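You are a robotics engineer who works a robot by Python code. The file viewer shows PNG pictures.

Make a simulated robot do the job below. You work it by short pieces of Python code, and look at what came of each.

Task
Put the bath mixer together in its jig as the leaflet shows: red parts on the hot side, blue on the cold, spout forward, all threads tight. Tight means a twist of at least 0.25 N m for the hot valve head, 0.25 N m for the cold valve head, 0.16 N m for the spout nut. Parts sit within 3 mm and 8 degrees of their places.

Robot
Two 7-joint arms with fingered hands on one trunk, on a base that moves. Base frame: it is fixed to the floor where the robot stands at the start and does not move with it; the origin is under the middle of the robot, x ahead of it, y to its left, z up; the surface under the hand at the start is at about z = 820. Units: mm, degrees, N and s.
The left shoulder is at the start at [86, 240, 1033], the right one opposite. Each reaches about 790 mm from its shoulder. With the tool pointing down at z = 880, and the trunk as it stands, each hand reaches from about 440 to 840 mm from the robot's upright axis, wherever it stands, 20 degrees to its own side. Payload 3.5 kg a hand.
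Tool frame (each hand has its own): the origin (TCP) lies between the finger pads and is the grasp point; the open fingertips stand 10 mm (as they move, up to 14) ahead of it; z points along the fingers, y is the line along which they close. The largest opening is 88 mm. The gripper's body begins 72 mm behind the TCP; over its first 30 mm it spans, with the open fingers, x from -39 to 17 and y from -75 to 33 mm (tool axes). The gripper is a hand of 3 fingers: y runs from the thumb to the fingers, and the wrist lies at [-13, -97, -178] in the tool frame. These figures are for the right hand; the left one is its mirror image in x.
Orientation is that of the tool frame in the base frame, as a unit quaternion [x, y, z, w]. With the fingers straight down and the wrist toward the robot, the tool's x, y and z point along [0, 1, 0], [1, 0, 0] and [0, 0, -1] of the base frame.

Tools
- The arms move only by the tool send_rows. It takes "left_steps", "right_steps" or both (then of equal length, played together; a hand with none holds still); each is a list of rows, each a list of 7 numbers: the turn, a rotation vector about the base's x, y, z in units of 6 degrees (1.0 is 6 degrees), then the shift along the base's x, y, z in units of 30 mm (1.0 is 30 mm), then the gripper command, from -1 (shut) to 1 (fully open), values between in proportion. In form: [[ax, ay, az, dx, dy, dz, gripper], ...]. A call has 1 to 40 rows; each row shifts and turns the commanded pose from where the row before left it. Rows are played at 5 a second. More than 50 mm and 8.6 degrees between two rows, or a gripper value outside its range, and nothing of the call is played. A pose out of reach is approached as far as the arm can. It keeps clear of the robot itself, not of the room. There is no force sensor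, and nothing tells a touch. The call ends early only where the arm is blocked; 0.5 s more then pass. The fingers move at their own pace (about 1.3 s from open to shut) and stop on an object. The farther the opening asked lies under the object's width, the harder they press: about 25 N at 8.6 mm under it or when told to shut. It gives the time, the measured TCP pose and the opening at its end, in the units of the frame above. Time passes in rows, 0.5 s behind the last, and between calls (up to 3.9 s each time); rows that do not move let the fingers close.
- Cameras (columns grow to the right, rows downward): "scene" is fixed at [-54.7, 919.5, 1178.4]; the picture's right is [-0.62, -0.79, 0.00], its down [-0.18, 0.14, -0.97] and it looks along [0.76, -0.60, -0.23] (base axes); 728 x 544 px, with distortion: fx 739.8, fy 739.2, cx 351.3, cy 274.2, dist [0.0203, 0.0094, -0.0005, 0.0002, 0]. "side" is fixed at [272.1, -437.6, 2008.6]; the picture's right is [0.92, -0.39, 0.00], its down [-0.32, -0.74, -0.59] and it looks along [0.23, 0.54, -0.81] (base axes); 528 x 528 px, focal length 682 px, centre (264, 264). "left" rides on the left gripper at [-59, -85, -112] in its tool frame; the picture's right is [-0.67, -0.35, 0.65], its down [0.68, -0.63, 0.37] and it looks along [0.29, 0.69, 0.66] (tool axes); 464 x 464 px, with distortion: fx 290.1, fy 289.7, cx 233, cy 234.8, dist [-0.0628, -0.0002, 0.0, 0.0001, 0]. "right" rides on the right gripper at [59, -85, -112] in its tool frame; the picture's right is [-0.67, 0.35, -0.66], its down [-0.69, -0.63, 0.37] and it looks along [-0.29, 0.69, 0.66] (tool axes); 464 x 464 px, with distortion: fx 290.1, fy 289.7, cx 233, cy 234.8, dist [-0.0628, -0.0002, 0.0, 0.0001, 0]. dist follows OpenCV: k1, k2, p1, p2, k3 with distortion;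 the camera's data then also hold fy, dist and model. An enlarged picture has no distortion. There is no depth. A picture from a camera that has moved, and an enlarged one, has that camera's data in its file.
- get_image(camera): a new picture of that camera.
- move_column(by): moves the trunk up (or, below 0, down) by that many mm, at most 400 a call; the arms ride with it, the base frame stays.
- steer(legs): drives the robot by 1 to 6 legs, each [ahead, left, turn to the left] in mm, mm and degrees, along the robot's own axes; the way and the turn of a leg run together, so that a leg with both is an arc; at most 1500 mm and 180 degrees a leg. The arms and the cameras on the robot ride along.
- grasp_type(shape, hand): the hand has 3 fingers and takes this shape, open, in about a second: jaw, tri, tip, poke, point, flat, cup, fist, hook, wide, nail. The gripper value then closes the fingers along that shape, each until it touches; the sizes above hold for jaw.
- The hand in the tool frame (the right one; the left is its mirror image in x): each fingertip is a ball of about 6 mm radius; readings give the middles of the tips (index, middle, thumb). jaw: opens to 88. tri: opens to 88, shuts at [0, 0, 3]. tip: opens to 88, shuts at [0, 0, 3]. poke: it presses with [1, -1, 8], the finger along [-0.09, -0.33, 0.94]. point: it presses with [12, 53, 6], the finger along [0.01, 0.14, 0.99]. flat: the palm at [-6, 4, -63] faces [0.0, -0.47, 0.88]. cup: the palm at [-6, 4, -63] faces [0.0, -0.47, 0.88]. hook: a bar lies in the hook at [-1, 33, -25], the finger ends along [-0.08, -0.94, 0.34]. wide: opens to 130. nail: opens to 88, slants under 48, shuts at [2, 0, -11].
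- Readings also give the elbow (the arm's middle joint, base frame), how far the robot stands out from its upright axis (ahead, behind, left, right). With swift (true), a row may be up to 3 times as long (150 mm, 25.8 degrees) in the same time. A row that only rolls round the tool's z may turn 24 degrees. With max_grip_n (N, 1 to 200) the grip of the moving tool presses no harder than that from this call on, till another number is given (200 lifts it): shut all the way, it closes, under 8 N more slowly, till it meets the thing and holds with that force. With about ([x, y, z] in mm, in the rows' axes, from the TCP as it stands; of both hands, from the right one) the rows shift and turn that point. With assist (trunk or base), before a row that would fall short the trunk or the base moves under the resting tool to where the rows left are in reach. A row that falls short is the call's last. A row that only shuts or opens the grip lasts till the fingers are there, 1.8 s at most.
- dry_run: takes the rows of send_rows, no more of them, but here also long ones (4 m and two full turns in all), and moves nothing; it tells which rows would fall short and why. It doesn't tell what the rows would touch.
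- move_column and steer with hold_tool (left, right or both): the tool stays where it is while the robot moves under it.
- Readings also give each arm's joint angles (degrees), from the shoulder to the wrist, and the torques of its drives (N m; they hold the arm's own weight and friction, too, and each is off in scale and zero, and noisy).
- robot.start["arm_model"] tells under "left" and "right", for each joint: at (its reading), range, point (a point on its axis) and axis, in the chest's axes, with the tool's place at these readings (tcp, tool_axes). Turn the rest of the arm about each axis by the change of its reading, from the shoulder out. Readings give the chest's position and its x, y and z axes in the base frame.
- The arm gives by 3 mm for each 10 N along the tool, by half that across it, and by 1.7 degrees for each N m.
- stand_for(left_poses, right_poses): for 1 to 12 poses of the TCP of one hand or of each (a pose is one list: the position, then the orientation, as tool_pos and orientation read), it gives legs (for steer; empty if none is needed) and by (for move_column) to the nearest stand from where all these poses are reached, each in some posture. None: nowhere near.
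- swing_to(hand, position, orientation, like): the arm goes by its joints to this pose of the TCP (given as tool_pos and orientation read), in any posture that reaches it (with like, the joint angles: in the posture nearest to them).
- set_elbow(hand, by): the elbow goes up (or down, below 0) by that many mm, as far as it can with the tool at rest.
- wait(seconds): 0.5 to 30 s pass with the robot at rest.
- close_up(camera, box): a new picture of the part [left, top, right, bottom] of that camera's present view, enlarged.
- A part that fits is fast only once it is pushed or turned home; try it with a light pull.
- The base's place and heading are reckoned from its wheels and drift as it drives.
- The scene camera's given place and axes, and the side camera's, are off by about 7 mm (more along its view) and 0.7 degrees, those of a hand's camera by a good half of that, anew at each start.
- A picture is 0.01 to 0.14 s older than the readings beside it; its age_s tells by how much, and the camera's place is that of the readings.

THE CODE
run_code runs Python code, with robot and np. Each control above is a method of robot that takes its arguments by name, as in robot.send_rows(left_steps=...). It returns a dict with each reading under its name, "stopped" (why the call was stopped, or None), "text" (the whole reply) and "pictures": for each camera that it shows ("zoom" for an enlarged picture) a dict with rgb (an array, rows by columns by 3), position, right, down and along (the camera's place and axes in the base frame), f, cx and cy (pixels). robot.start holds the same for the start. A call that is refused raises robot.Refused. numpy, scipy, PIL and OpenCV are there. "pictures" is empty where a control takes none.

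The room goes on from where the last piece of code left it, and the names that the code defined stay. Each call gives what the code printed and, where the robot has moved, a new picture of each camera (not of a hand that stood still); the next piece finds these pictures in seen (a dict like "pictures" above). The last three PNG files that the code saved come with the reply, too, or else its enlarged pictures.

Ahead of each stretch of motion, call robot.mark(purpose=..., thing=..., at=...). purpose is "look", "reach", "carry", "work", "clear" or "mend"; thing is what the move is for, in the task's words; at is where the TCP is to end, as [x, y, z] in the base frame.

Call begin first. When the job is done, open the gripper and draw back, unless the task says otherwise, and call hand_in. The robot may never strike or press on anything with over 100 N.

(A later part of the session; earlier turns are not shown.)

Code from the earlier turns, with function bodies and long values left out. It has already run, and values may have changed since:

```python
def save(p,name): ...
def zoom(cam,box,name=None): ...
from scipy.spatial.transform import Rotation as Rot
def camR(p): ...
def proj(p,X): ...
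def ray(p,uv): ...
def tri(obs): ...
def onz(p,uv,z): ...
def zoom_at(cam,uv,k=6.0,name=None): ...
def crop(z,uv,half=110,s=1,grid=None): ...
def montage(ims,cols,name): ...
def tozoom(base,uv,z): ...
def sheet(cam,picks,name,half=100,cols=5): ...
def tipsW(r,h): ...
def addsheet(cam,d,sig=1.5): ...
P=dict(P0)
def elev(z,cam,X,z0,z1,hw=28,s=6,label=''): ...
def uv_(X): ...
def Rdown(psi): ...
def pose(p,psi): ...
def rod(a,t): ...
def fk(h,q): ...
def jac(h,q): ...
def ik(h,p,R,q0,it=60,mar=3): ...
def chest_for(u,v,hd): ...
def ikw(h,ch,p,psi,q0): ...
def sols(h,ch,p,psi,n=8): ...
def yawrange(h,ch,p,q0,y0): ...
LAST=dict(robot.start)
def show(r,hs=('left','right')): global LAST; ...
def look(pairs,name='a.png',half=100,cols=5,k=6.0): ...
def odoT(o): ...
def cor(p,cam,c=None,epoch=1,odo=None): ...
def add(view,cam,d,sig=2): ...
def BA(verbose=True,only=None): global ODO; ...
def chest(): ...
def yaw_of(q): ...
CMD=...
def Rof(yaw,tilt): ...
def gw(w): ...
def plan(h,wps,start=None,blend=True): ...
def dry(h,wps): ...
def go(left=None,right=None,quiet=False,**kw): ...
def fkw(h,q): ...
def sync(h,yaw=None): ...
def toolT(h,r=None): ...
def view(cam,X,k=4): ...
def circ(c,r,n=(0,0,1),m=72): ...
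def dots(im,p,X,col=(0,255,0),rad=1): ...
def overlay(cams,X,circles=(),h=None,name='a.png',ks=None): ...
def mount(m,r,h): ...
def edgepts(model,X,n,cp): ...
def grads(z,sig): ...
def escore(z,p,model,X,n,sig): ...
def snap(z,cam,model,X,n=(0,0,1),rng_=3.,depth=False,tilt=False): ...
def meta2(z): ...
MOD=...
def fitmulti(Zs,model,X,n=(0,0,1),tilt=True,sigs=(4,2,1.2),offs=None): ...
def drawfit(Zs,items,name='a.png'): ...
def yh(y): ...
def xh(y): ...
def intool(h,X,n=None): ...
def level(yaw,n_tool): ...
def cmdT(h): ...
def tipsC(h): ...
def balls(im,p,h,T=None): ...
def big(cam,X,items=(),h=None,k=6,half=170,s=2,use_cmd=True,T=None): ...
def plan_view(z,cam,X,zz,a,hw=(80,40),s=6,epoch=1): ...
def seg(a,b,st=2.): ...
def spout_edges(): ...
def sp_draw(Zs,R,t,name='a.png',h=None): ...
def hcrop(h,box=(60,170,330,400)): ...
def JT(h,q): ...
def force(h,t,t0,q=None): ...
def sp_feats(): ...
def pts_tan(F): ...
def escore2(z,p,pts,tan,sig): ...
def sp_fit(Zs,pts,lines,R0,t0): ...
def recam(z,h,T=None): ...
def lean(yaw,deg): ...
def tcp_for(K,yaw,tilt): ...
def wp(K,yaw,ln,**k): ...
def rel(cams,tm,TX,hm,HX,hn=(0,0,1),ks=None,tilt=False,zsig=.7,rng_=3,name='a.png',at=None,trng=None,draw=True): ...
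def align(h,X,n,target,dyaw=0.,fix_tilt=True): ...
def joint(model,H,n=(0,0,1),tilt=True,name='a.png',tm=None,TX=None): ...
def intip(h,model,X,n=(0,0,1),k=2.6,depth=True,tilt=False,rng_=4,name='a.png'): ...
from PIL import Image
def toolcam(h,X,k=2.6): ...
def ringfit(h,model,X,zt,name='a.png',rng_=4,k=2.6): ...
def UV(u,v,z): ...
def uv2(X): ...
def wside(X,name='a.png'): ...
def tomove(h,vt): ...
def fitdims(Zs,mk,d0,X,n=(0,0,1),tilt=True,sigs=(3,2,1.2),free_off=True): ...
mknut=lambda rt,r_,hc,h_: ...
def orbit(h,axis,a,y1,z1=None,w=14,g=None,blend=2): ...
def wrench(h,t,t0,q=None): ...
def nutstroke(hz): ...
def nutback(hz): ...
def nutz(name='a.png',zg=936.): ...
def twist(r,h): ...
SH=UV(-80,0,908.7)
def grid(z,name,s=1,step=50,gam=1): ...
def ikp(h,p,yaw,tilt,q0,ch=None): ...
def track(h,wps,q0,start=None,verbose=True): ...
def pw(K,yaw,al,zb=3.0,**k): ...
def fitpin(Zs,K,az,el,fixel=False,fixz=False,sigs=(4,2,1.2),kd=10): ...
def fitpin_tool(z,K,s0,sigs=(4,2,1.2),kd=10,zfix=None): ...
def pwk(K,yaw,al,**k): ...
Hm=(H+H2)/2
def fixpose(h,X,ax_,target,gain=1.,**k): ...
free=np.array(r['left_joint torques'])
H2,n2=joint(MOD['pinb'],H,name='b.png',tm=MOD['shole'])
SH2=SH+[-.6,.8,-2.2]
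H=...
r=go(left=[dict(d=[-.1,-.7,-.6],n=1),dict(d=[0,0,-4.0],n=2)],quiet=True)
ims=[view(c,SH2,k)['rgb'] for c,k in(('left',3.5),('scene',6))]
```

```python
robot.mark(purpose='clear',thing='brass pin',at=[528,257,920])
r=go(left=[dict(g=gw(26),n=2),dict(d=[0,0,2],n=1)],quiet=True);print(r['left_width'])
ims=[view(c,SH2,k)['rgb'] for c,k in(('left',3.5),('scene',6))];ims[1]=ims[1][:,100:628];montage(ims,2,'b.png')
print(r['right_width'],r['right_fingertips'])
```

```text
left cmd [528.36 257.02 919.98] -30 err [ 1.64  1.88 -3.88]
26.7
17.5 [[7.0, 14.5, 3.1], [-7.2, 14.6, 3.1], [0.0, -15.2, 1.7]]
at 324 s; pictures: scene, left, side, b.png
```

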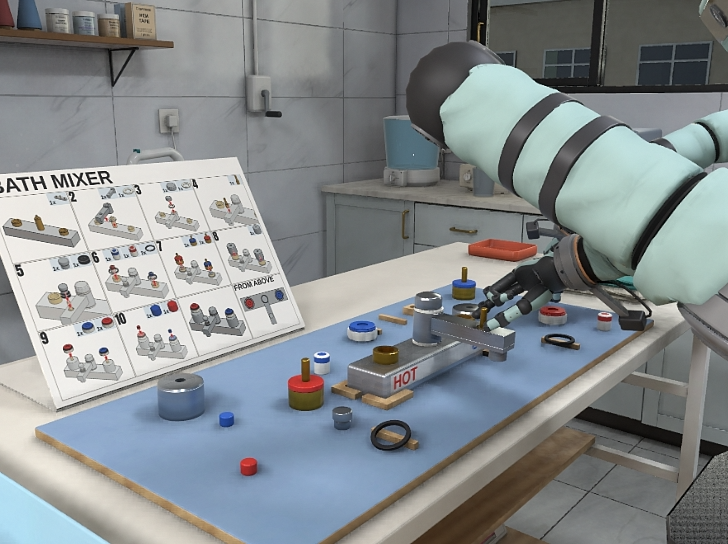

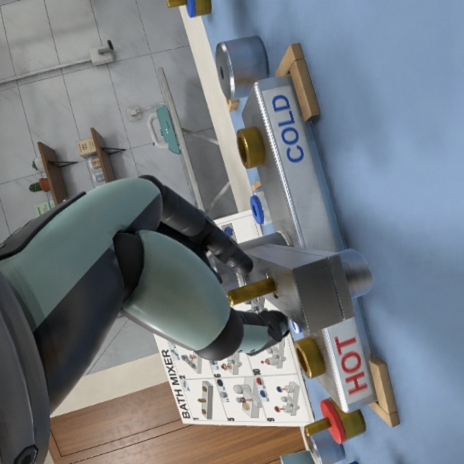

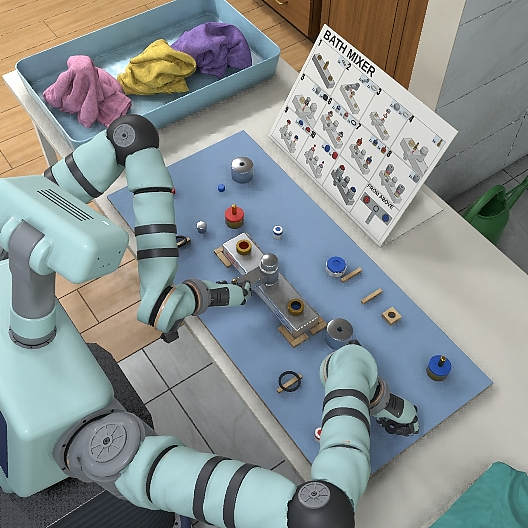

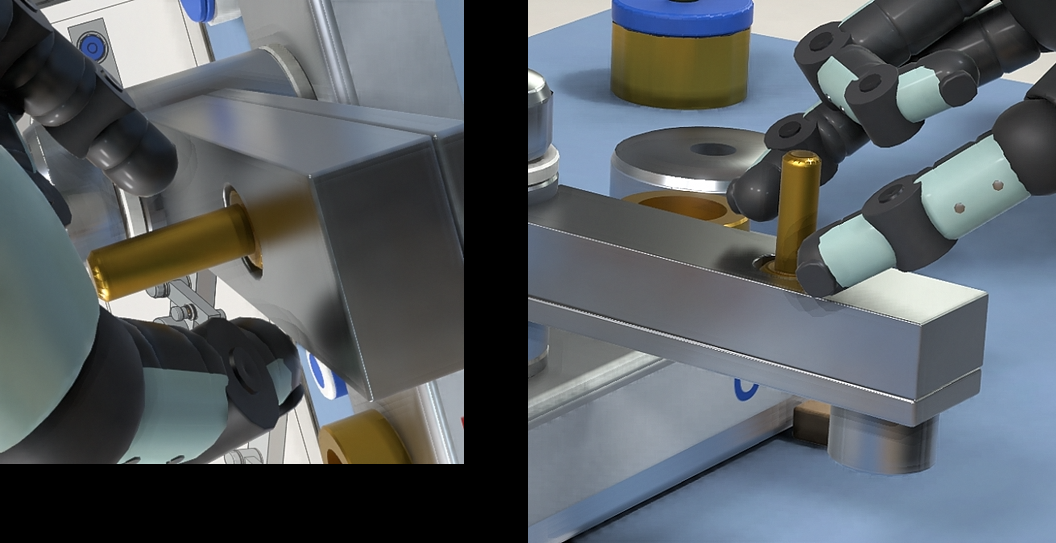

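```python
p,R=cmdT('left')
robot.mark(purpose='clear',thing='brass pin',at=[536,440,960])
r=go(left=[dict(d=-R[:,2]*28+[0,0,12],n=2,via=1),dict(p=[520,285,985],tilt=np.array(CMD['left']['tilt'])*.65,n=3,via=1),dict(p=[536,462,925],tilt=(0,0,0),yaw=-30,g=gw(60),n=6)],quiet=True,max_grip_n=200)
r=robot.grasp_type(shape='tri',hand='left');CMD['left']['g']=1
robot.mark(purpose='carry',thing='black seal',at=[531,259,946])
r=go(left=[dict(p=[535.5,471.5,885],g=gw(36),n=6),dict(p=[535.5,471.5,870],n=2)],
     right=[dict(d=[-6,10,40],n=1,via=1),dict(p=[600,90,960],yaw=-25,via=1),dict(p=[533,250,958],yaw=-10,via=1),dict(p=[530.3,260,945.5],n=2)],quiet=True)
print(r['right_width'],r['right_fingertips'],r['right_joint angles'])
p,R=toolT('right');Xs=p+R@[0,.5,1.0]
Zs={'right':recam(view('right',Xs-[0,0,15],2.6),'right'),'scene':view('scene',Xs-[0,0,15],6),'side':view('side',Xs-[0,0,15],6)}
ims=[z['rgb'] for z in Zs.values()];ims[1]=ims[1][:,100:628];montage(ims,3,'a.png')
z=view('scene',P['knob'],8);Image.fromarray(z['rgb']).save('b.png')
```

```text
left cmd [536. 462. 925.] -30 err [ 0.   1.9 -2.3]
    left cmd [535.5 471.5 870. ] -30 err [ 0.8  3.  -2.9]
    right cmd [530.3 260.  945.5] -10 err [-0.4 -3.3 -0.4]
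17.5 [[7.0, 14.5, 3.1], [-7.2, 14.6, 3.1], [0.5, -15.2, 3.1]] [137.2, 39.2, -95.0, 115.7, -128.5, 106.4, -88.3]
at 332 s; pictures: scene, right, left, side, a.png, b.png
```

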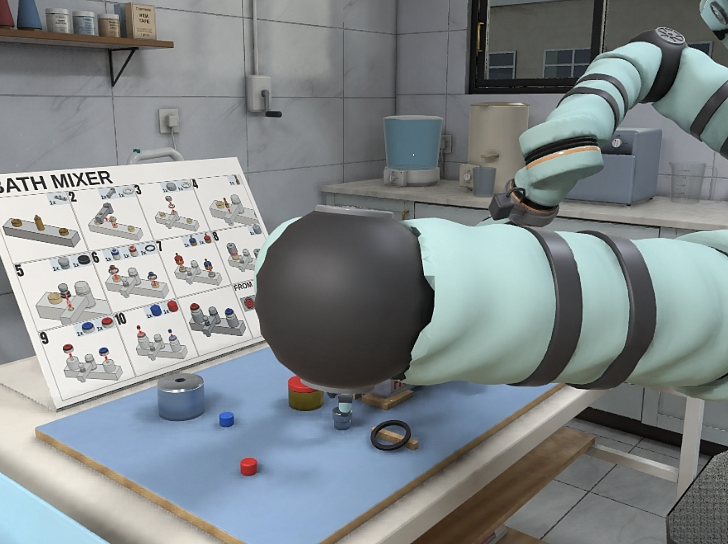

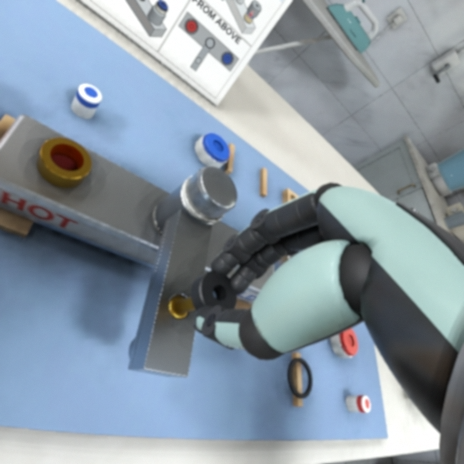

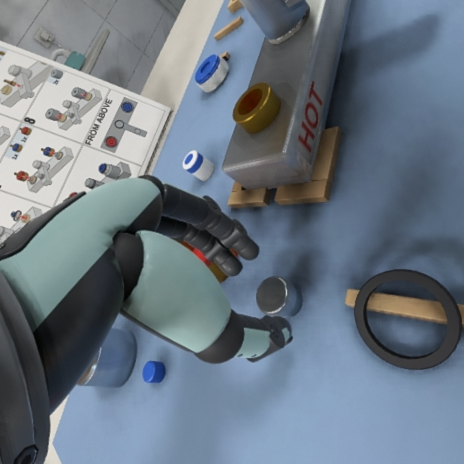

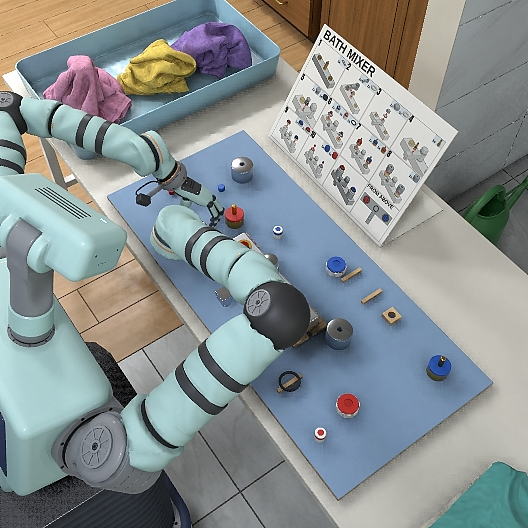

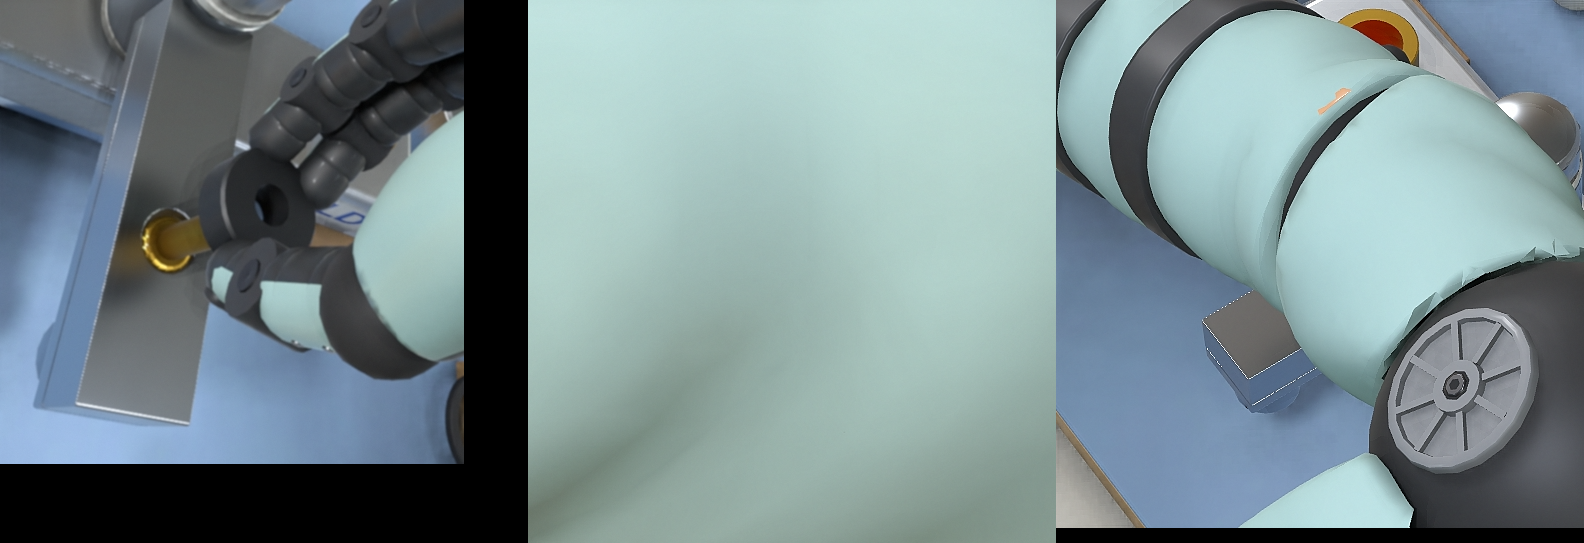

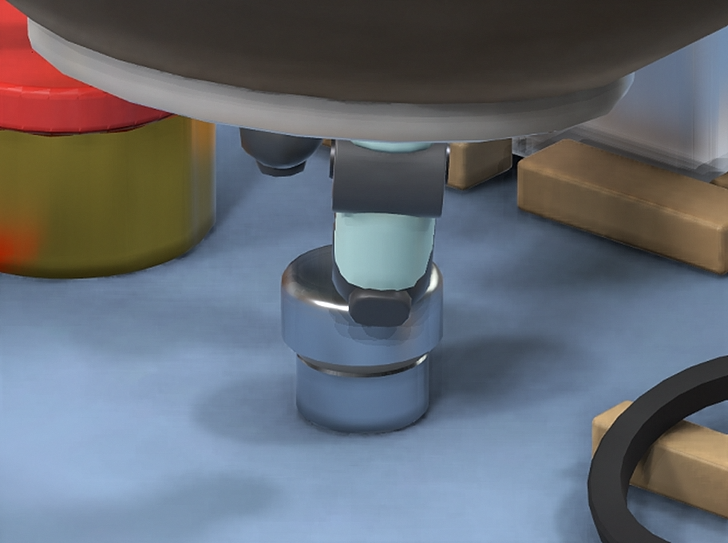

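```python
MOD['knob']=[('c',0,9.8,'all'),('s',-2,-9,11),('c',-9.6,11,'near'),('c',-19.4,8.8,'near')]
Yt,_,v=intip('left',MOD['knob'],P['knob']);print(Yt,v,Yt+v*(14.3-Yt[2])/v[2])
def segd(a,b,c,d):
    t=np.linspace(0,1,40)[:,None];A=a+(b-a)*t;B=c+(d-c)*t;return np.sqrt(((A[:,None]-B[None])**2).sum(2)).min()
SC=np.array([-54.7,919.5,1178.4]);SD=np.array([272.1,-437.6,2008.6])
def clear(h,q,X,cam=SC):
    pts=fkw(h,q)[2];return min(segd(cam,np.array(X,float),pts[i],pts[j]) for i,j in((1,3),(3,5)))
qL=np.array(LAST['left_joint angles']);print(qL,LAST['left_elbow'],clear('left',qL,SH+[0,0,15]))
for pos in([536,470,900],[536,470,980],[560,480,960],[600,500,960],[536,520,1000]):
    for yw in(-30,0,30,55):
        q=qL
        for f in np.linspace(0,1,8)[1:]: q,ok=ikp('left',CMD['left']['p']+(np.array(pos)-CMD['left']['p'])*f,-30+(yw+30)*f,(0,0,0),q)
        pts=fkw('left',q)[2];print(pos,yw,ok,q.round(0),pts[3].round(0),pts[5].round(0),round(clear('left',q,SH+[0,0,15])))
print(fkw('right',LAST['right_joint angles'])[2].round(0))
```

```text
[-1.31 -0.34 14.19] [0.33 0.51 0.79] [-1.26 -0.27 14.3 ]
[ 85.3  87.2 -68.4 122.   97.8 -53.7  32.4] [224.3, 701.3, 1084.8] 8.459989924254963
[536, 470, 900] -30 True [ 89.  88. -67. 121. 105. -58.  32.] [ 228.  701. 1095.] [ 458.  529. 1078.] 16
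[536, 470, 900] 0 True [ 94.  85. -71. 129.  88. -76.  84.] [ 246.  694. 1101.] [ 439.  483. 1078.] 24
[536, 470, 900] 30 True [ 103.   77.  -78.  129.   95. -103.  129.] [ 289.  671. 1110.] [ 446.  433. 1078.] 38
[536, 470, 900] 55 True [ 112.   68.  -87.  124.  111. -121.  163.] [ 326.  641. 1131.] [ 470.  398. 1078.] 59
[536, 470, 980] -30 True [ 99.  89. -64. 117. 119. -70.  32.] [ 227.  695. 1122.] [ 458.  529. 1158.] 36
[536, 470, 980] 0 True [106.  87. -68. 125. 105. -83.  80.] [ 240.  688. 1133.] [ 439.  483. 1158.] 48
[536, 470, 980] 30 True [ 115.   79.  -77.  125.  109. -108.  125.] [ 277.  665. 1152.] [ 446.  433. 1158.] 66
[536, 470, 980] 55 True [ 124.   71.  -88.  120.  124. -124.  158.] [ 307.  634. 1178.] [ 470.  398. 1158.] 88
[560, 480, 960] -30 True [ 97.  86. -65. 113. 117. -67.  28.] [ 241.  693. 1111.] [ 482.  539. 1138.] 31
[560, 480, 960] 0 True [102.  84. -69. 120. 100. -80.  76.] [ 252.  687. 1122.] [ 463.  493. 1138.] 40
[560, 480, 960] 30 True [ 111.   77.  -77.  121.  104. -104.  121.] [ 287.  665. 1138.] [ 470.  443. 1138.] 57
[560, 480, 960] 55 True [ 120.   69.  -87.  116.  117. -121.  154.] [ 318.  634. 1160.] [ 494.  408. 1138.] 78
[600, 500, 960] -30 True [ 97.  81. -65. 101. 119. -69.  21.] [ 266.  685. 1103.] [ 522.  559. 1138.] 30
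[600, 500, 960] 0 True [102.  80. -70. 110. 100. -78.  68.] [ 271.  680. 1116.] [ 503.  513. 1138.] 39
[600, 500, 960] 30 True [ 109.   74.  -77.  111.  100. -100.  112.] [ 300.  659. 1130.] [ 510.  463. 1138.] 54
[600, 500, 960] 55 True [ 117.   67.  -85.  106.  112. -118.  144.] [ 330.  630. 1149.] [ 534.  428. 1138.] 72
[536, 520, 1000] -30 True [ 98.  94. -62. 111. 128. -72.  21.] [ 203.  700. 1126.] [ 458.  579. 1178.] 37
[536, 520, 1000] 0 True [104.  93. -66. 120. 110. -81.  67.] [ 207.  697. 1135.] [ 439.  533. 1178.] 45
[536, 520, 1000] 30 True [ 112.   86.  -73.  122.  110. -105.  113.] [ 242.  682. 1148.] [ 446.  483. 1178.] 59
[536, 520, 1000] 55 True [ 122.   79.  -83.  118.  122. -124.  148.] [ 275.  659. 1169.] [ 470.  448. 1178.] 78
[[ 203.   12. 1030.]
 [ 237.  -39. 1058.]
 [ 312.  -38. 1108.]
 [ 490.   -6. 1220.]
 [ 486.   88. 1198.]
 [ 430.  259. 1125.]
 [ 463.  253. 1081.]]
at 332 s; pictures: a.png
```

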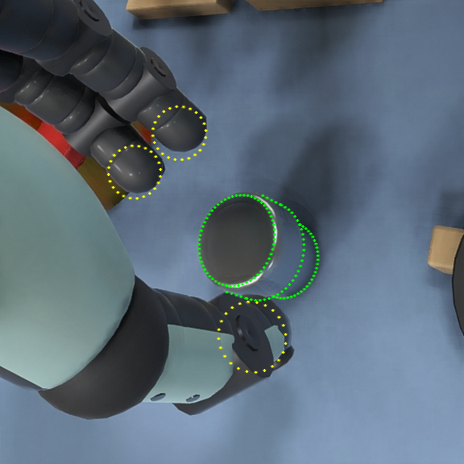

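```python
pg=CMD['left']['p']+tomove('left',[-1.3,-1.1,16.6])
robot.mark(purpose='reach',thing='chrome knob',at=pg.round().tolist())
r=go(left=[dict(p=pg,g=gw(29),n=3),dict(g=-1,n=1,hold=1)],quiet=True,max_grip_n=12);print(r['left_width'],r['left_fingertips'])
if r['left_width']>10:
    robot.mark(purpose='carry',thing='chrome knob',at=[540,478,1000])
    r=go(left=[dict(d=[0,0,14],n=1,via=1),dict(p=[540,478,1000],yaw=32,n=8)],quiet=True);print(r['left_width'],r['left_fingertips'],r['left_joint angles'],clear('left',r['left_joint angles'],SH+[0,0,15]))
p,R=toolT('left');print(intip('left',MOD['knob'],p+R@[0,.8,-2.5],tilt=True,name='b.png'))
z=view('scene',SH+[0,0,20],6);Image.fromarray(z['rgb']).save('a.png')
```

```text
left cmd [533.9  470.92 853.4 ] -30 err [ 1.    1.48 -3.9 ]
14.5 [[-7.4, 12.2, 2.9], [8.2, 12.6, 4.0], [-0.2, -14.5, 1.8]]
    left cmd [ 540.  478. 1000.] 32 err [ 1.5  1.5 -3.7]
14.0 [[-8.4, 11.0, 2.7], [8.4, 12.9, 2.7], [-0.4, -12.7, 2.3]] [117.3, 78.9, -76.4, 122.6, 112.7, -111.0, 125.2] 70.80047517136674
(array([ 1.38,  1.21, -0.96]), array([-0.  ,  0.02, -1.  ]), array([0.37, 0.55, 0.75]))
at 337 s; pictures: scene, left, side, b.png, a.png
```

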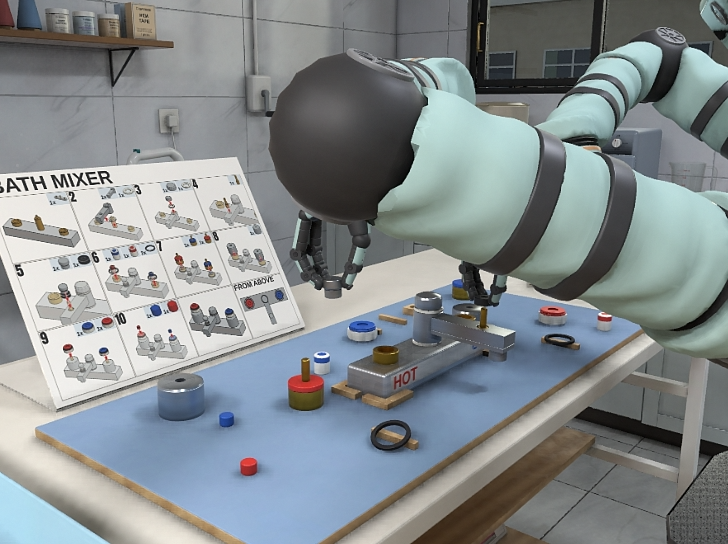

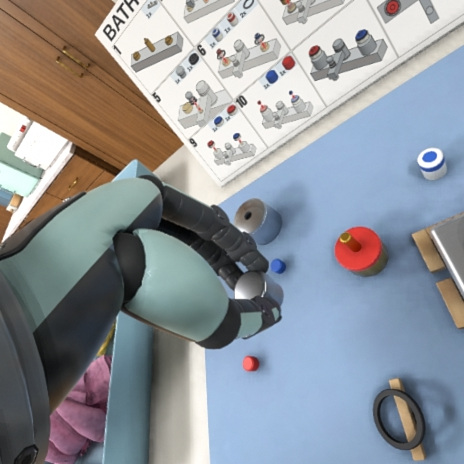

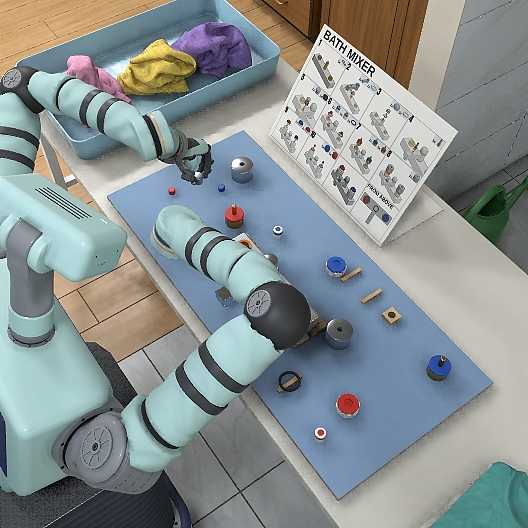

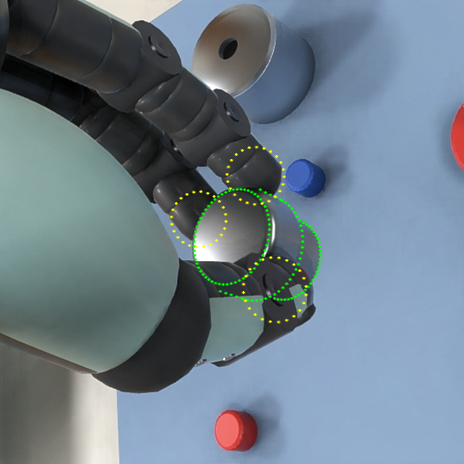

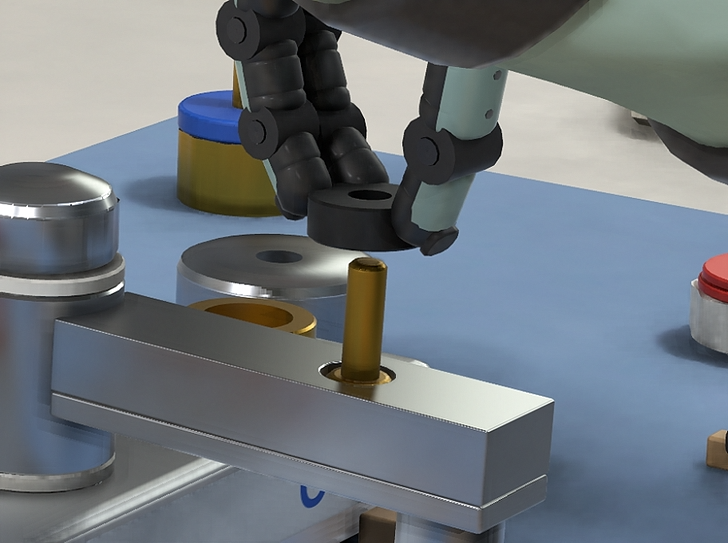

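```python
SH=np.array([531.0,259.6,907.0])
Zs={'right':recam(view('right',SH+[0,0,22],3.2),'right'),'scene':view('scene',SH+[0,0,22],6)}
offs={}
for c,z in Zs.items(): offs[c]=snap(z,c,MOD['shole'],SH,rng_=3)[0]-SH
print(offs)
MOD['stem']=[('c',0,3.1,'far'),('s',-1.5,-22,4)]
PT,nP=fitmulti(Zs,MOD['stem'],SH+[-1,-1,23.8],(0,0,1),sigs=(3,2,1.2),offs=offs);print('pin top',PT-SH,np.degrees(nP))
p,R=toolT('right');MOD['seal']=[('c',0,11.9,'far'),('c',0,4.4,'all'),('s',-1,-8,12.3),('c',-9,12.1,'near'),('c',-.4,12.1,'near')]
Xs,nS=fitmulti(Zs,MOD['seal'],p+R@[0,1,1.8],(0,0,1),sigs=(4,2,1.2),offs=offs);print('seal top',Xs-SH,np.degrees(nS),'bottom-pin',Xs-9*nS-PT)
ims=[]
for c,z in Zs.items():
    pc=cor(meta2(z),c);im=(255*(z['rgb']/255.)**.7).astype(np.uint8)
    for m,X,n_,col in((MOD['shole'],SH,(0,0,1),(255,0,255)),(MOD['stem'],PT,nP,(255,0,0)),(MOD['seal'],Xs,nS,(0,255,0))): dots(im,pc,edgepts(m,X+offs[c],n_,pc['position'])[0],col,.7)
    ims.append(im[:,100:628] if c=='scene' else im)
montage(ims,2,'a.png')
```

```text
{'right': array([-1.01,  0.16, -0.56]), 'scene': array([0.03, 0.01, 0.05])}
pin top [-2.15  0.86 24.46] [-0.99 -1.06 57.28]
seal top [ 0.72 -2.   37.49] [ 1.89 -1.94 57.23] bottom-pin [ 2.57 -2.55  4.04]
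at 337 s; pictures: a.png
```

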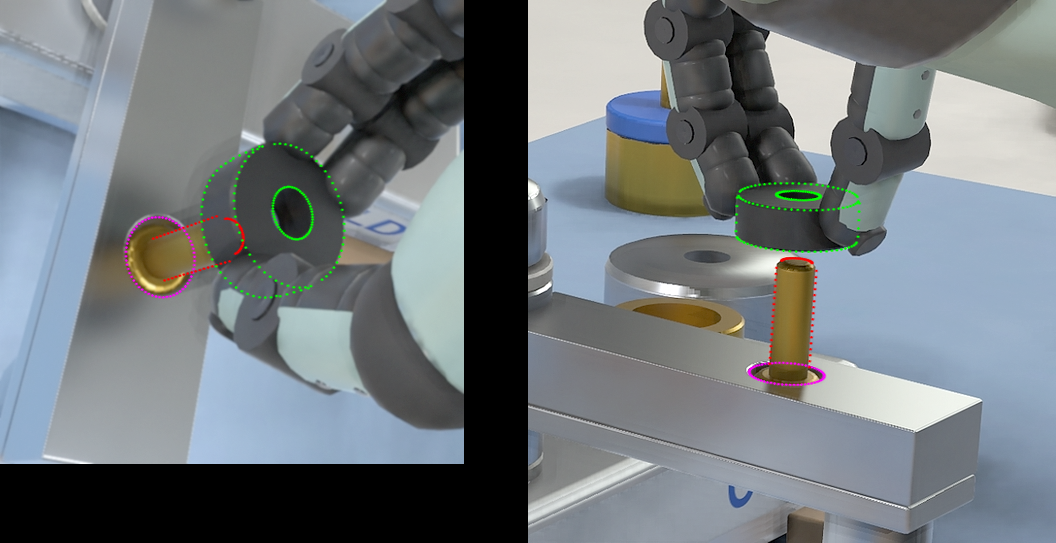

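```python
robot.mark(purpose='carry',thing='black seal',at=[529,262,920])
r=go(right=[dict(d=[-1.8,2.0,-2],n=1)],quiet=True);free=np.array(r['right_joint torques'])
r=go(right=[dict(d=[0,0,-5.5],n=2)],quiet=True);print(force('right',r['right_joint torques'],free),r['right_fingertips'])
ims=[view(c,SH+[0,0,22],k)['rgb'] for c,k in(('right',3.2),('scene',6))];ims[1]=ims[1][:,100:628];montage(ims,2,'a.png')
```

```text
right cmd [528.5 262.  943.5] -10 err [-0.2 -2.  -1.6]
    right cmd [528.5 262.  938. ] -10 err [-0.6 -1.9 -0.8]
[-0.04  0.1  -0.39] [[7.0, 14.5, 3.1], [-6.9, 14.5, 4.2], [0.1, -14.6, 1.9]]
at 338 s; pictures: scene, right, side, a.png
```

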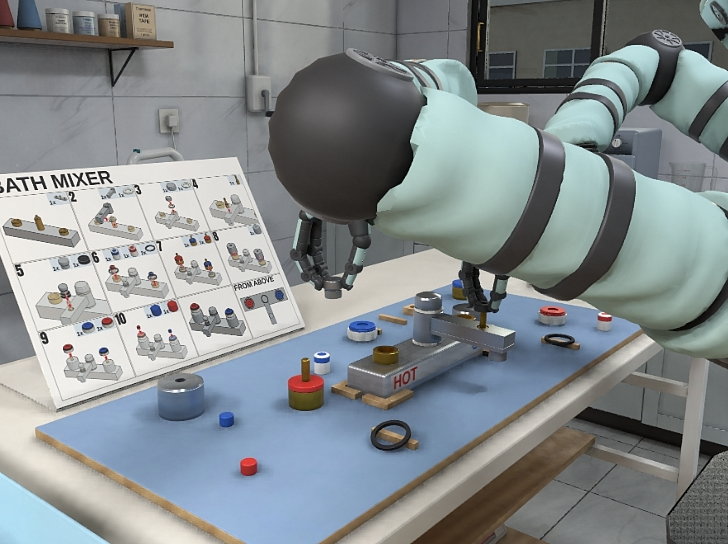

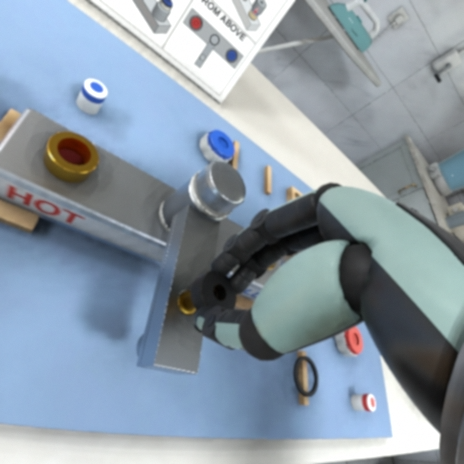

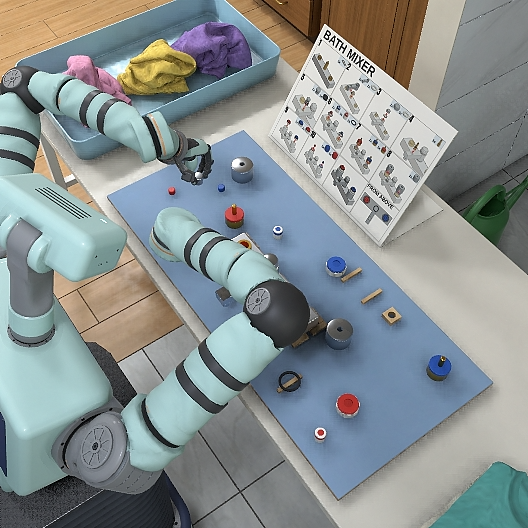

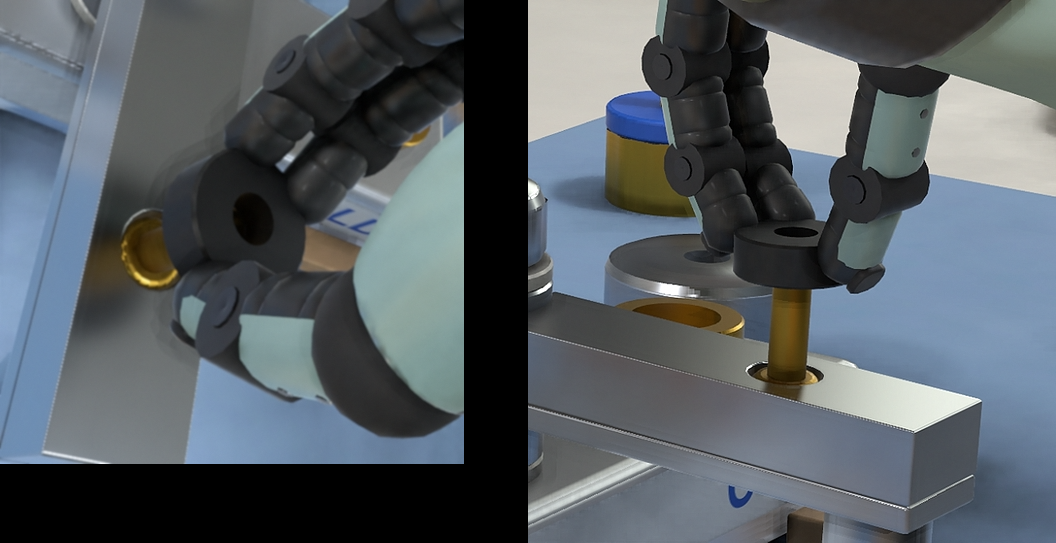

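```python
r=go(right=[dict(d=[1.0,0,-19],n=4)],quiet=True);F=force('right',r['right_joint torques'],free);print(F)
for i in range(3):
    if F[2]<-3: break
    r=go(right=[dict(d=[0,0,-1.8],n=1)],quiet=True);F=force('right',r['right_joint torques'],free);print(F,r['right_fingertips'])
ims=[view(c,SH+[0,0,12],k)['rgb'] for c,k in(('right',3.2),('scene',6))];ims[1]=ims[1][:,100:628];montage(ims,2,'a.png')
```

```text
right cmd [529.5 262.  919. ] -10 err [-0.4 -1.6 -0.6]
[-0.76  0.16 -1.06]
    right cmd [529.5 262.  917.2] -10 err [-1.3 -1.8  1.1]
[-1.25 -0.18 -2.3 ] [[7.0, 14.5, 3.1], [-6.7, 14.0, 4.2], [0.3, -15.7, 2.8]]
    right cmd [529.5 262.  915.4] -10 err [ 0.6 -1.9  0.8]
[-2.88 -0.75 -1.85] [[7.0, 14.5, 3.1], [-6.9, 14.3, 3.0], [1.1, -14.9, 2.6]]
    right cmd [529.5 262.  913.6] -10 err [-0.5 -1.9  2. ]
[-1.04 -0.12 -6.52] [[7.0, 14.5, 3.1], [-6.9, 14.3, 3.0], [0.6, -15.4, 3.1]]
at 341 s; pictures: scene, right, side, a.png
```

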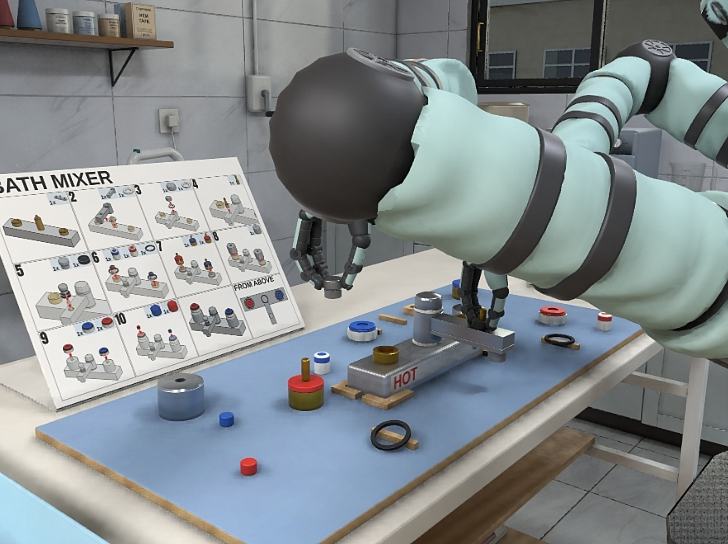

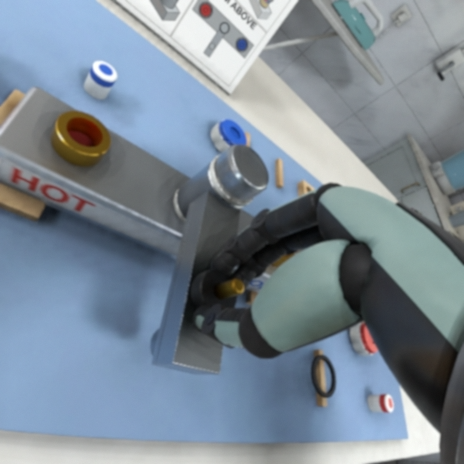

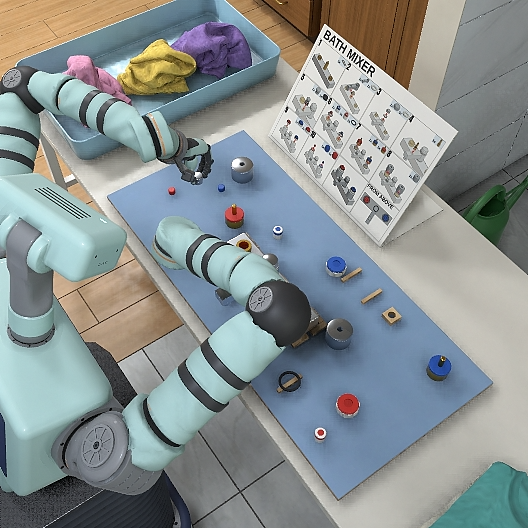

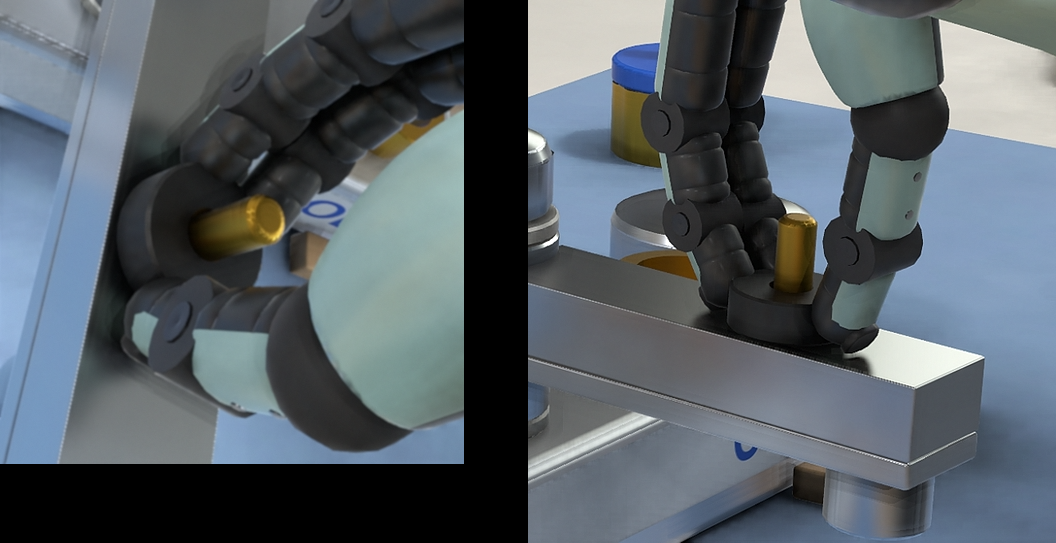

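```python
robot.mark(purpose='clear',thing='black seal',at=[580,-20,910])
r=go(right=[dict(d=[0,0,2],g=gw(38),n=2),dict(d=[0,0,42],n=2,via=1),dict(p=[565,100,965],yaw=-35,g=gw(54),n=5,via=1),dict(p=[578,-25,915],yaw=-60,n=4)],quiet=True,max_grip_n=200)
z=view('scene',SH+[0,0,15],6);Image.fromarray(z['rgb']).save('b.png')
robot.mark(purpose='carry',thing='chrome knob',at=[530,258,956])
pk=np.array([529.0,257.0,957.0])
r=go(left=[dict(p=pk+[0,14,16],via=1),dict(p=pk,n=2)],quiet=True);print(r['left_width'],r['left_fingertips'],r['left_joint angles'])
Zs={'left':recam(view('left',SH+[0,0,28],3.0),'left'),'scene':view('scene',SH+[0,0,28],6),'side':view('side',SH+[0,0,28],6)}
ims=[z['rgb'] for z in Zs.values()];ims[1]=ims[1][:,100:628];montage(ims,3,'a.png')
```

```text
right cmd [578. -25. 915.] -60 err [-2.5 -2.5  0.2]
    left cmd [529. 257. 957.] 32 err [ 3.2  1.6 -4.4]
12.9 [[-6.7, 12.1, 3.4], [6.9, 13.4, 4.7], [0.2, -13.5, 2.8]] [131.2, 39.3, -87.3, 114.8, 120.4, -115.3, 160.1]
at 347 s; pictures: scene, right, left, side, b.png, a.png
```

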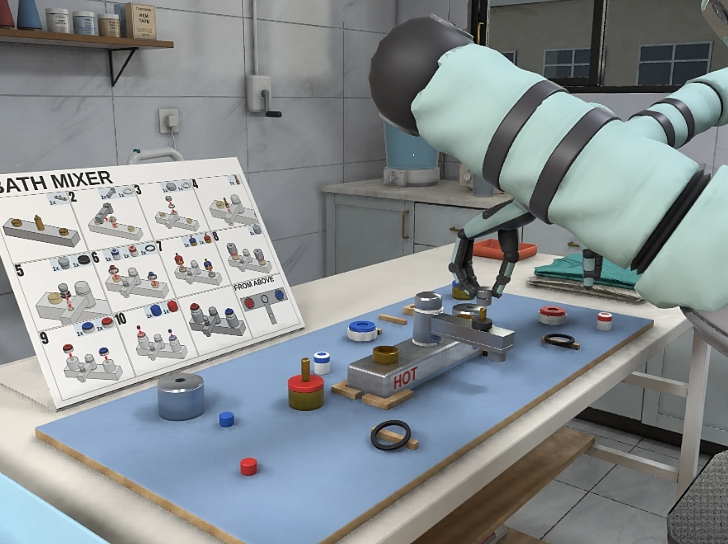

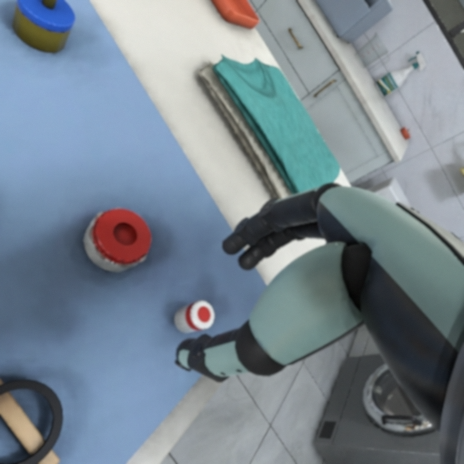

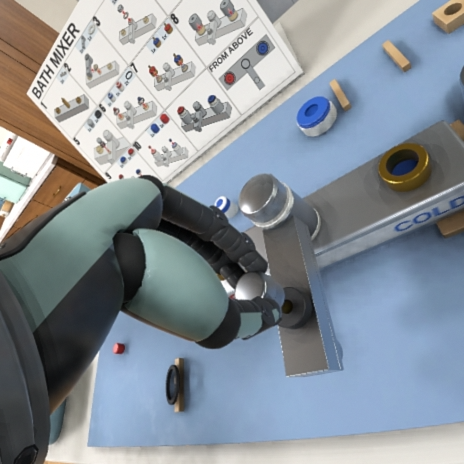

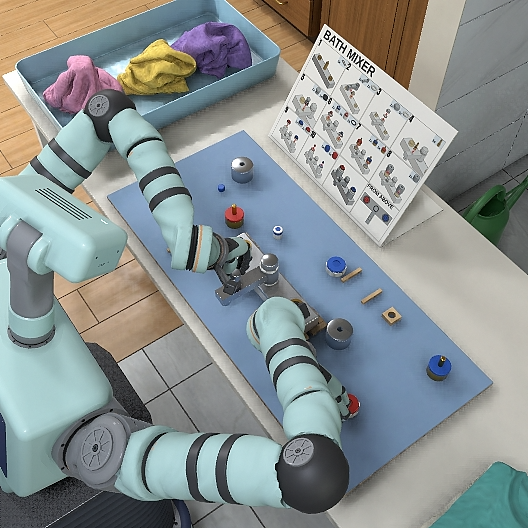

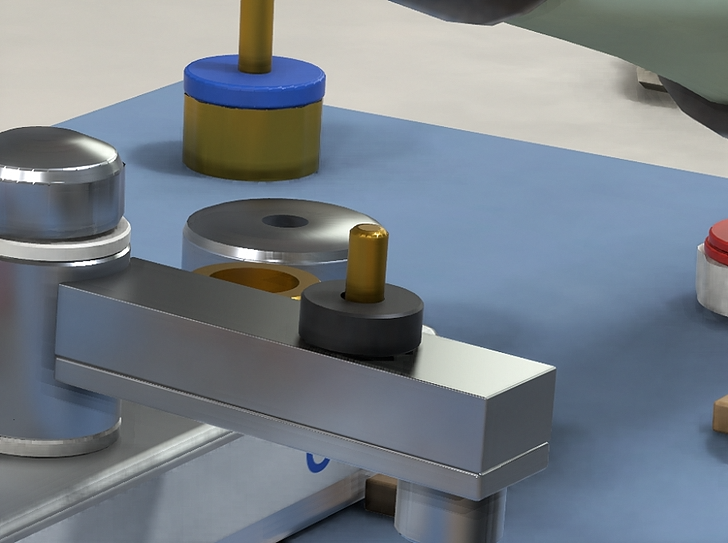

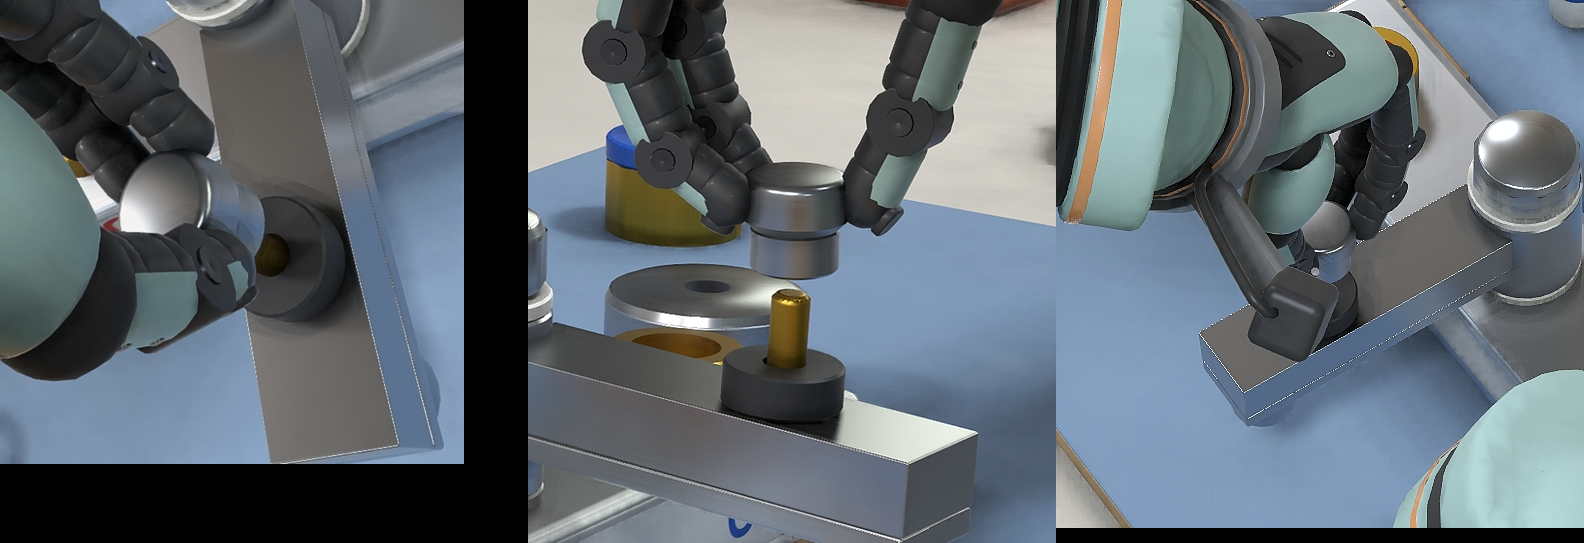

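```python
Zs={'left':recam(view('left',SH+[0,0,26],4.0),'left'),'scene':view('scene',SH+[0,0,26],6)}
MOD['sealn']=[('c',0,4.5,'near'),('c',-.4,12.1,'near'),('c',-9,12.1,'near')]
ST0=SH+[0,0,9.0]
offs={c:snap(z,c,MOD['seal'] if c=='scene' else MOD['sealn'],ST0,rng_=3)[0]-ST0 for c,z in Zs.items()};print(offs)
MOD['stem']=[('c',0,3.1,'all'),('s',-1.5,-13,4)]
PT,nP,(e1,e2,v)=snap(Zs['scene'],'scene',MOD['stem'],SH+[-1,-1,24]+offs['scene'],rng_=2);print('pin',PT-offs['scene']-SH,e1,(PT-offs['scene']-SH)@e1)
MOD['knob']=[('c',-.3,9.9,'all'),('s',-2,-9,11),('c',-9.6,11,'near'),('s',-12,-18.5,9),('c',-19.4,8.8,'near')]
Xk,nK=fitmulti(Zs,MOD['knob'],SH+[0,0,47.5],(0,0,1),sigs=(4,2,1.2),offs=offs);print('knob top',Xk-SH,np.degrees(nK),'bottom',Xk-19.4*nK-SH,(Xk-19.4*nK-SH)@e1)
ims=[]
for c,z in Zs.items():
    pc=cor(meta2(z),c);im=(255*(z['rgb']/255.)**.65).astype(np.uint8)
    for m,X,n_,col in((MOD['sealn'],ST0,(0,0,1),(255,0,255)),(MOD['stem'],PT-offs['scene'],nP,(255,0,0)),(MOD['knob'],Xk,nK,(0,255,0))): dots(im,pc,edgepts(m,X+offs[c],n_,pc['position'])[0][::2],col,.6)
    im=im[:,100:628] if c=='scene' else im;ims.append(np.array(Image.fromarray(im).resize((int(im.shape[1]*1.5),int(im.shape[0]*1.5)),Image.BICUBIC)))
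montage(ims,2,'a.png')
```

```text
{'left': array([-0.72,  1.54,  0.75]), 'scene': array([ 0.62,  0.62, -0.18])}
pin [-0.61 -0.57 23.76] [-0.75 -0.66  0.  ] 0.8362129286259882
knob top [ 0.21 -1.68 48.16] [-1.39  3.82 57.15] bottom [ 0.68 -2.97 28.81] 1.448413753804626
at 347 s; pictures: a.png
```

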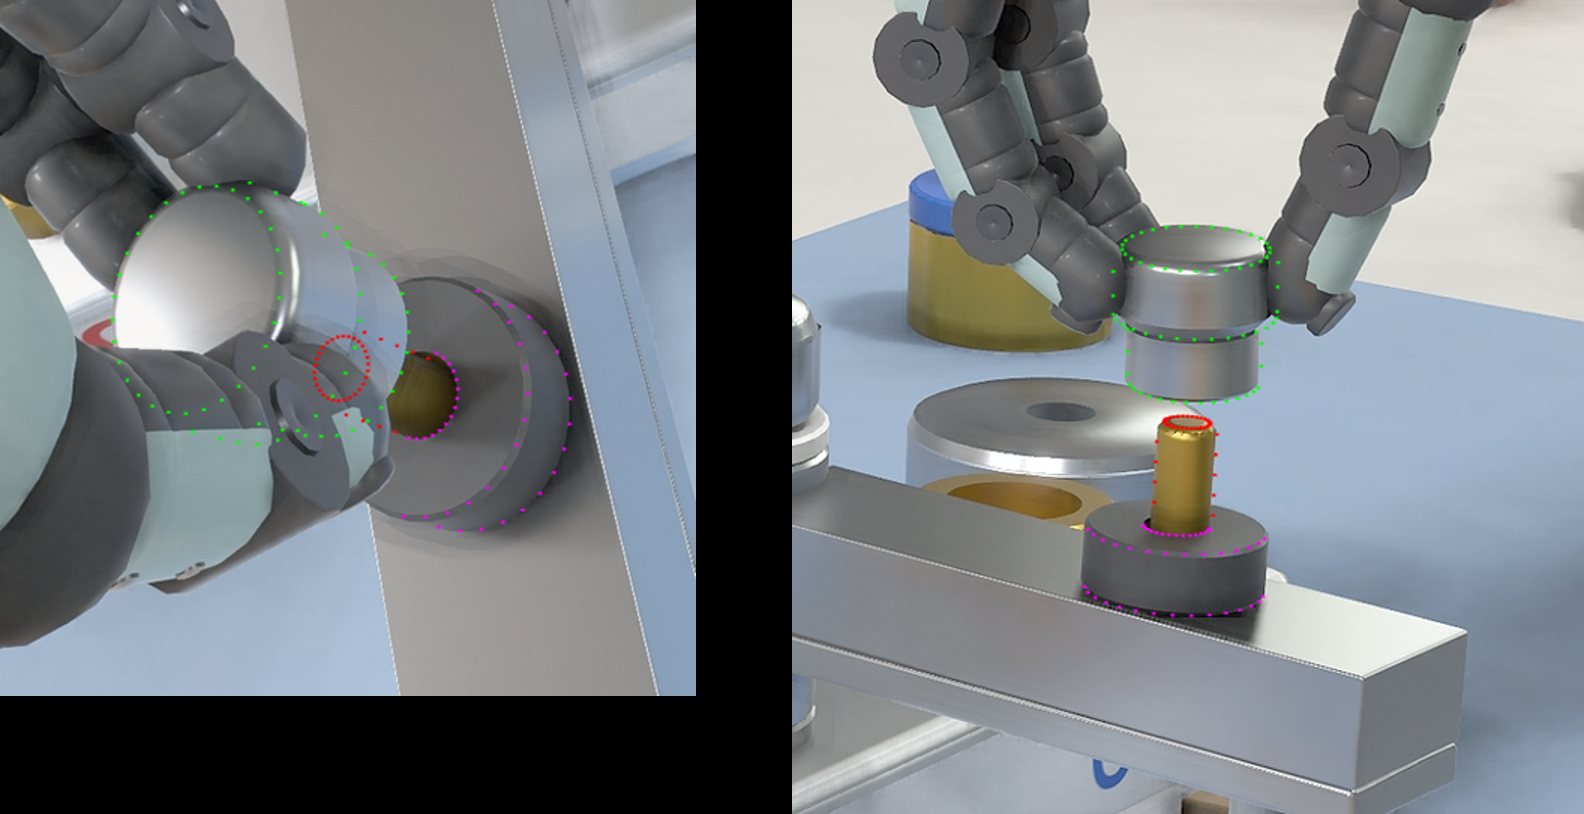

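```python
robot.mark(purpose='work',thing='chrome knob',at=[528,259,938])
nK2=np.array([-.016,.04,1]);Bk=SH+[.5,-2.6,28.8]
r=go(left=[fixpose('left',Bk,nK2,SH+[-.6,-.6,25.2],n=2)],quiet=True);free=np.array(r['left_joint torques'])
def knobz(zg,name='a.png'):
    z=view('scene',SH+[0,0,26],6);Y,nn,(e1,e2,v)=snap(z,'scene',MOD['knob'],SH+offs['scene']+[-.6,-.6,zg],rng_=2)
    d=Y-SH-offs['scene']-[-.6,-.6,0];d=d-v*(d[:2]@v[:2])/(v[:2]@v[:2]);pc=cor(meta2(z),'scene');im=z['rgb'].copy();dots(im,pc,edgepts(MOD['knob'],Y,nn,pc['position'])[0][::2],rad=.6);Image.fromarray(im).save(name);return d.round(2)
print(knobz(44.6,'b.png'))
for i in range(3):
    r=go(left=[dict(d=[0,0,-2.5],n=1)],quiet=True);F=force('left',r['left_joint torques'],free);print(F,r['left_fingertips'])
    if F[2]<-3 or np.hypot(*F[:2])>5: break
print(knobz(44.6-2.5*(i+1)+1))
```

```text
left cmd [528.24 258.15 953.42] 32 err [ 2.06  0.75 -1.92]
[-0.22 -0.19 45.58]
    left cmd [528.24 258.15 950.92] 32 err [ 3.16  1.25 -2.62]
[-0.77 -0.02  0.5 ] [[-6.7, 12.1, 3.4], [6.9, 13.4, 4.7], [0.2, -13.5, 2.8]]
    left cmd [528.24 258.15 948.42] 32 err [ 1.06  0.75 -3.12]
[-1.63 -0.07  0.7 ] [[-6.7, 12.1, 3.4], [6.9, 13.4, 4.7], [0.2, -13.5, 2.8]]
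    left cmd [528.24 258.15 945.92] 32 err [ 2.16  1.55 -2.42]
[-1.37  0.1   0.9 ] [[-6.7, 12.1, 3.4], [6.9, 13.4, 4.7], [0.2, -13.5, 2.8]]
[-0.25 -0.22 38.51]
at 350 s; pictures: scene, left, side, b.png, a.png
```

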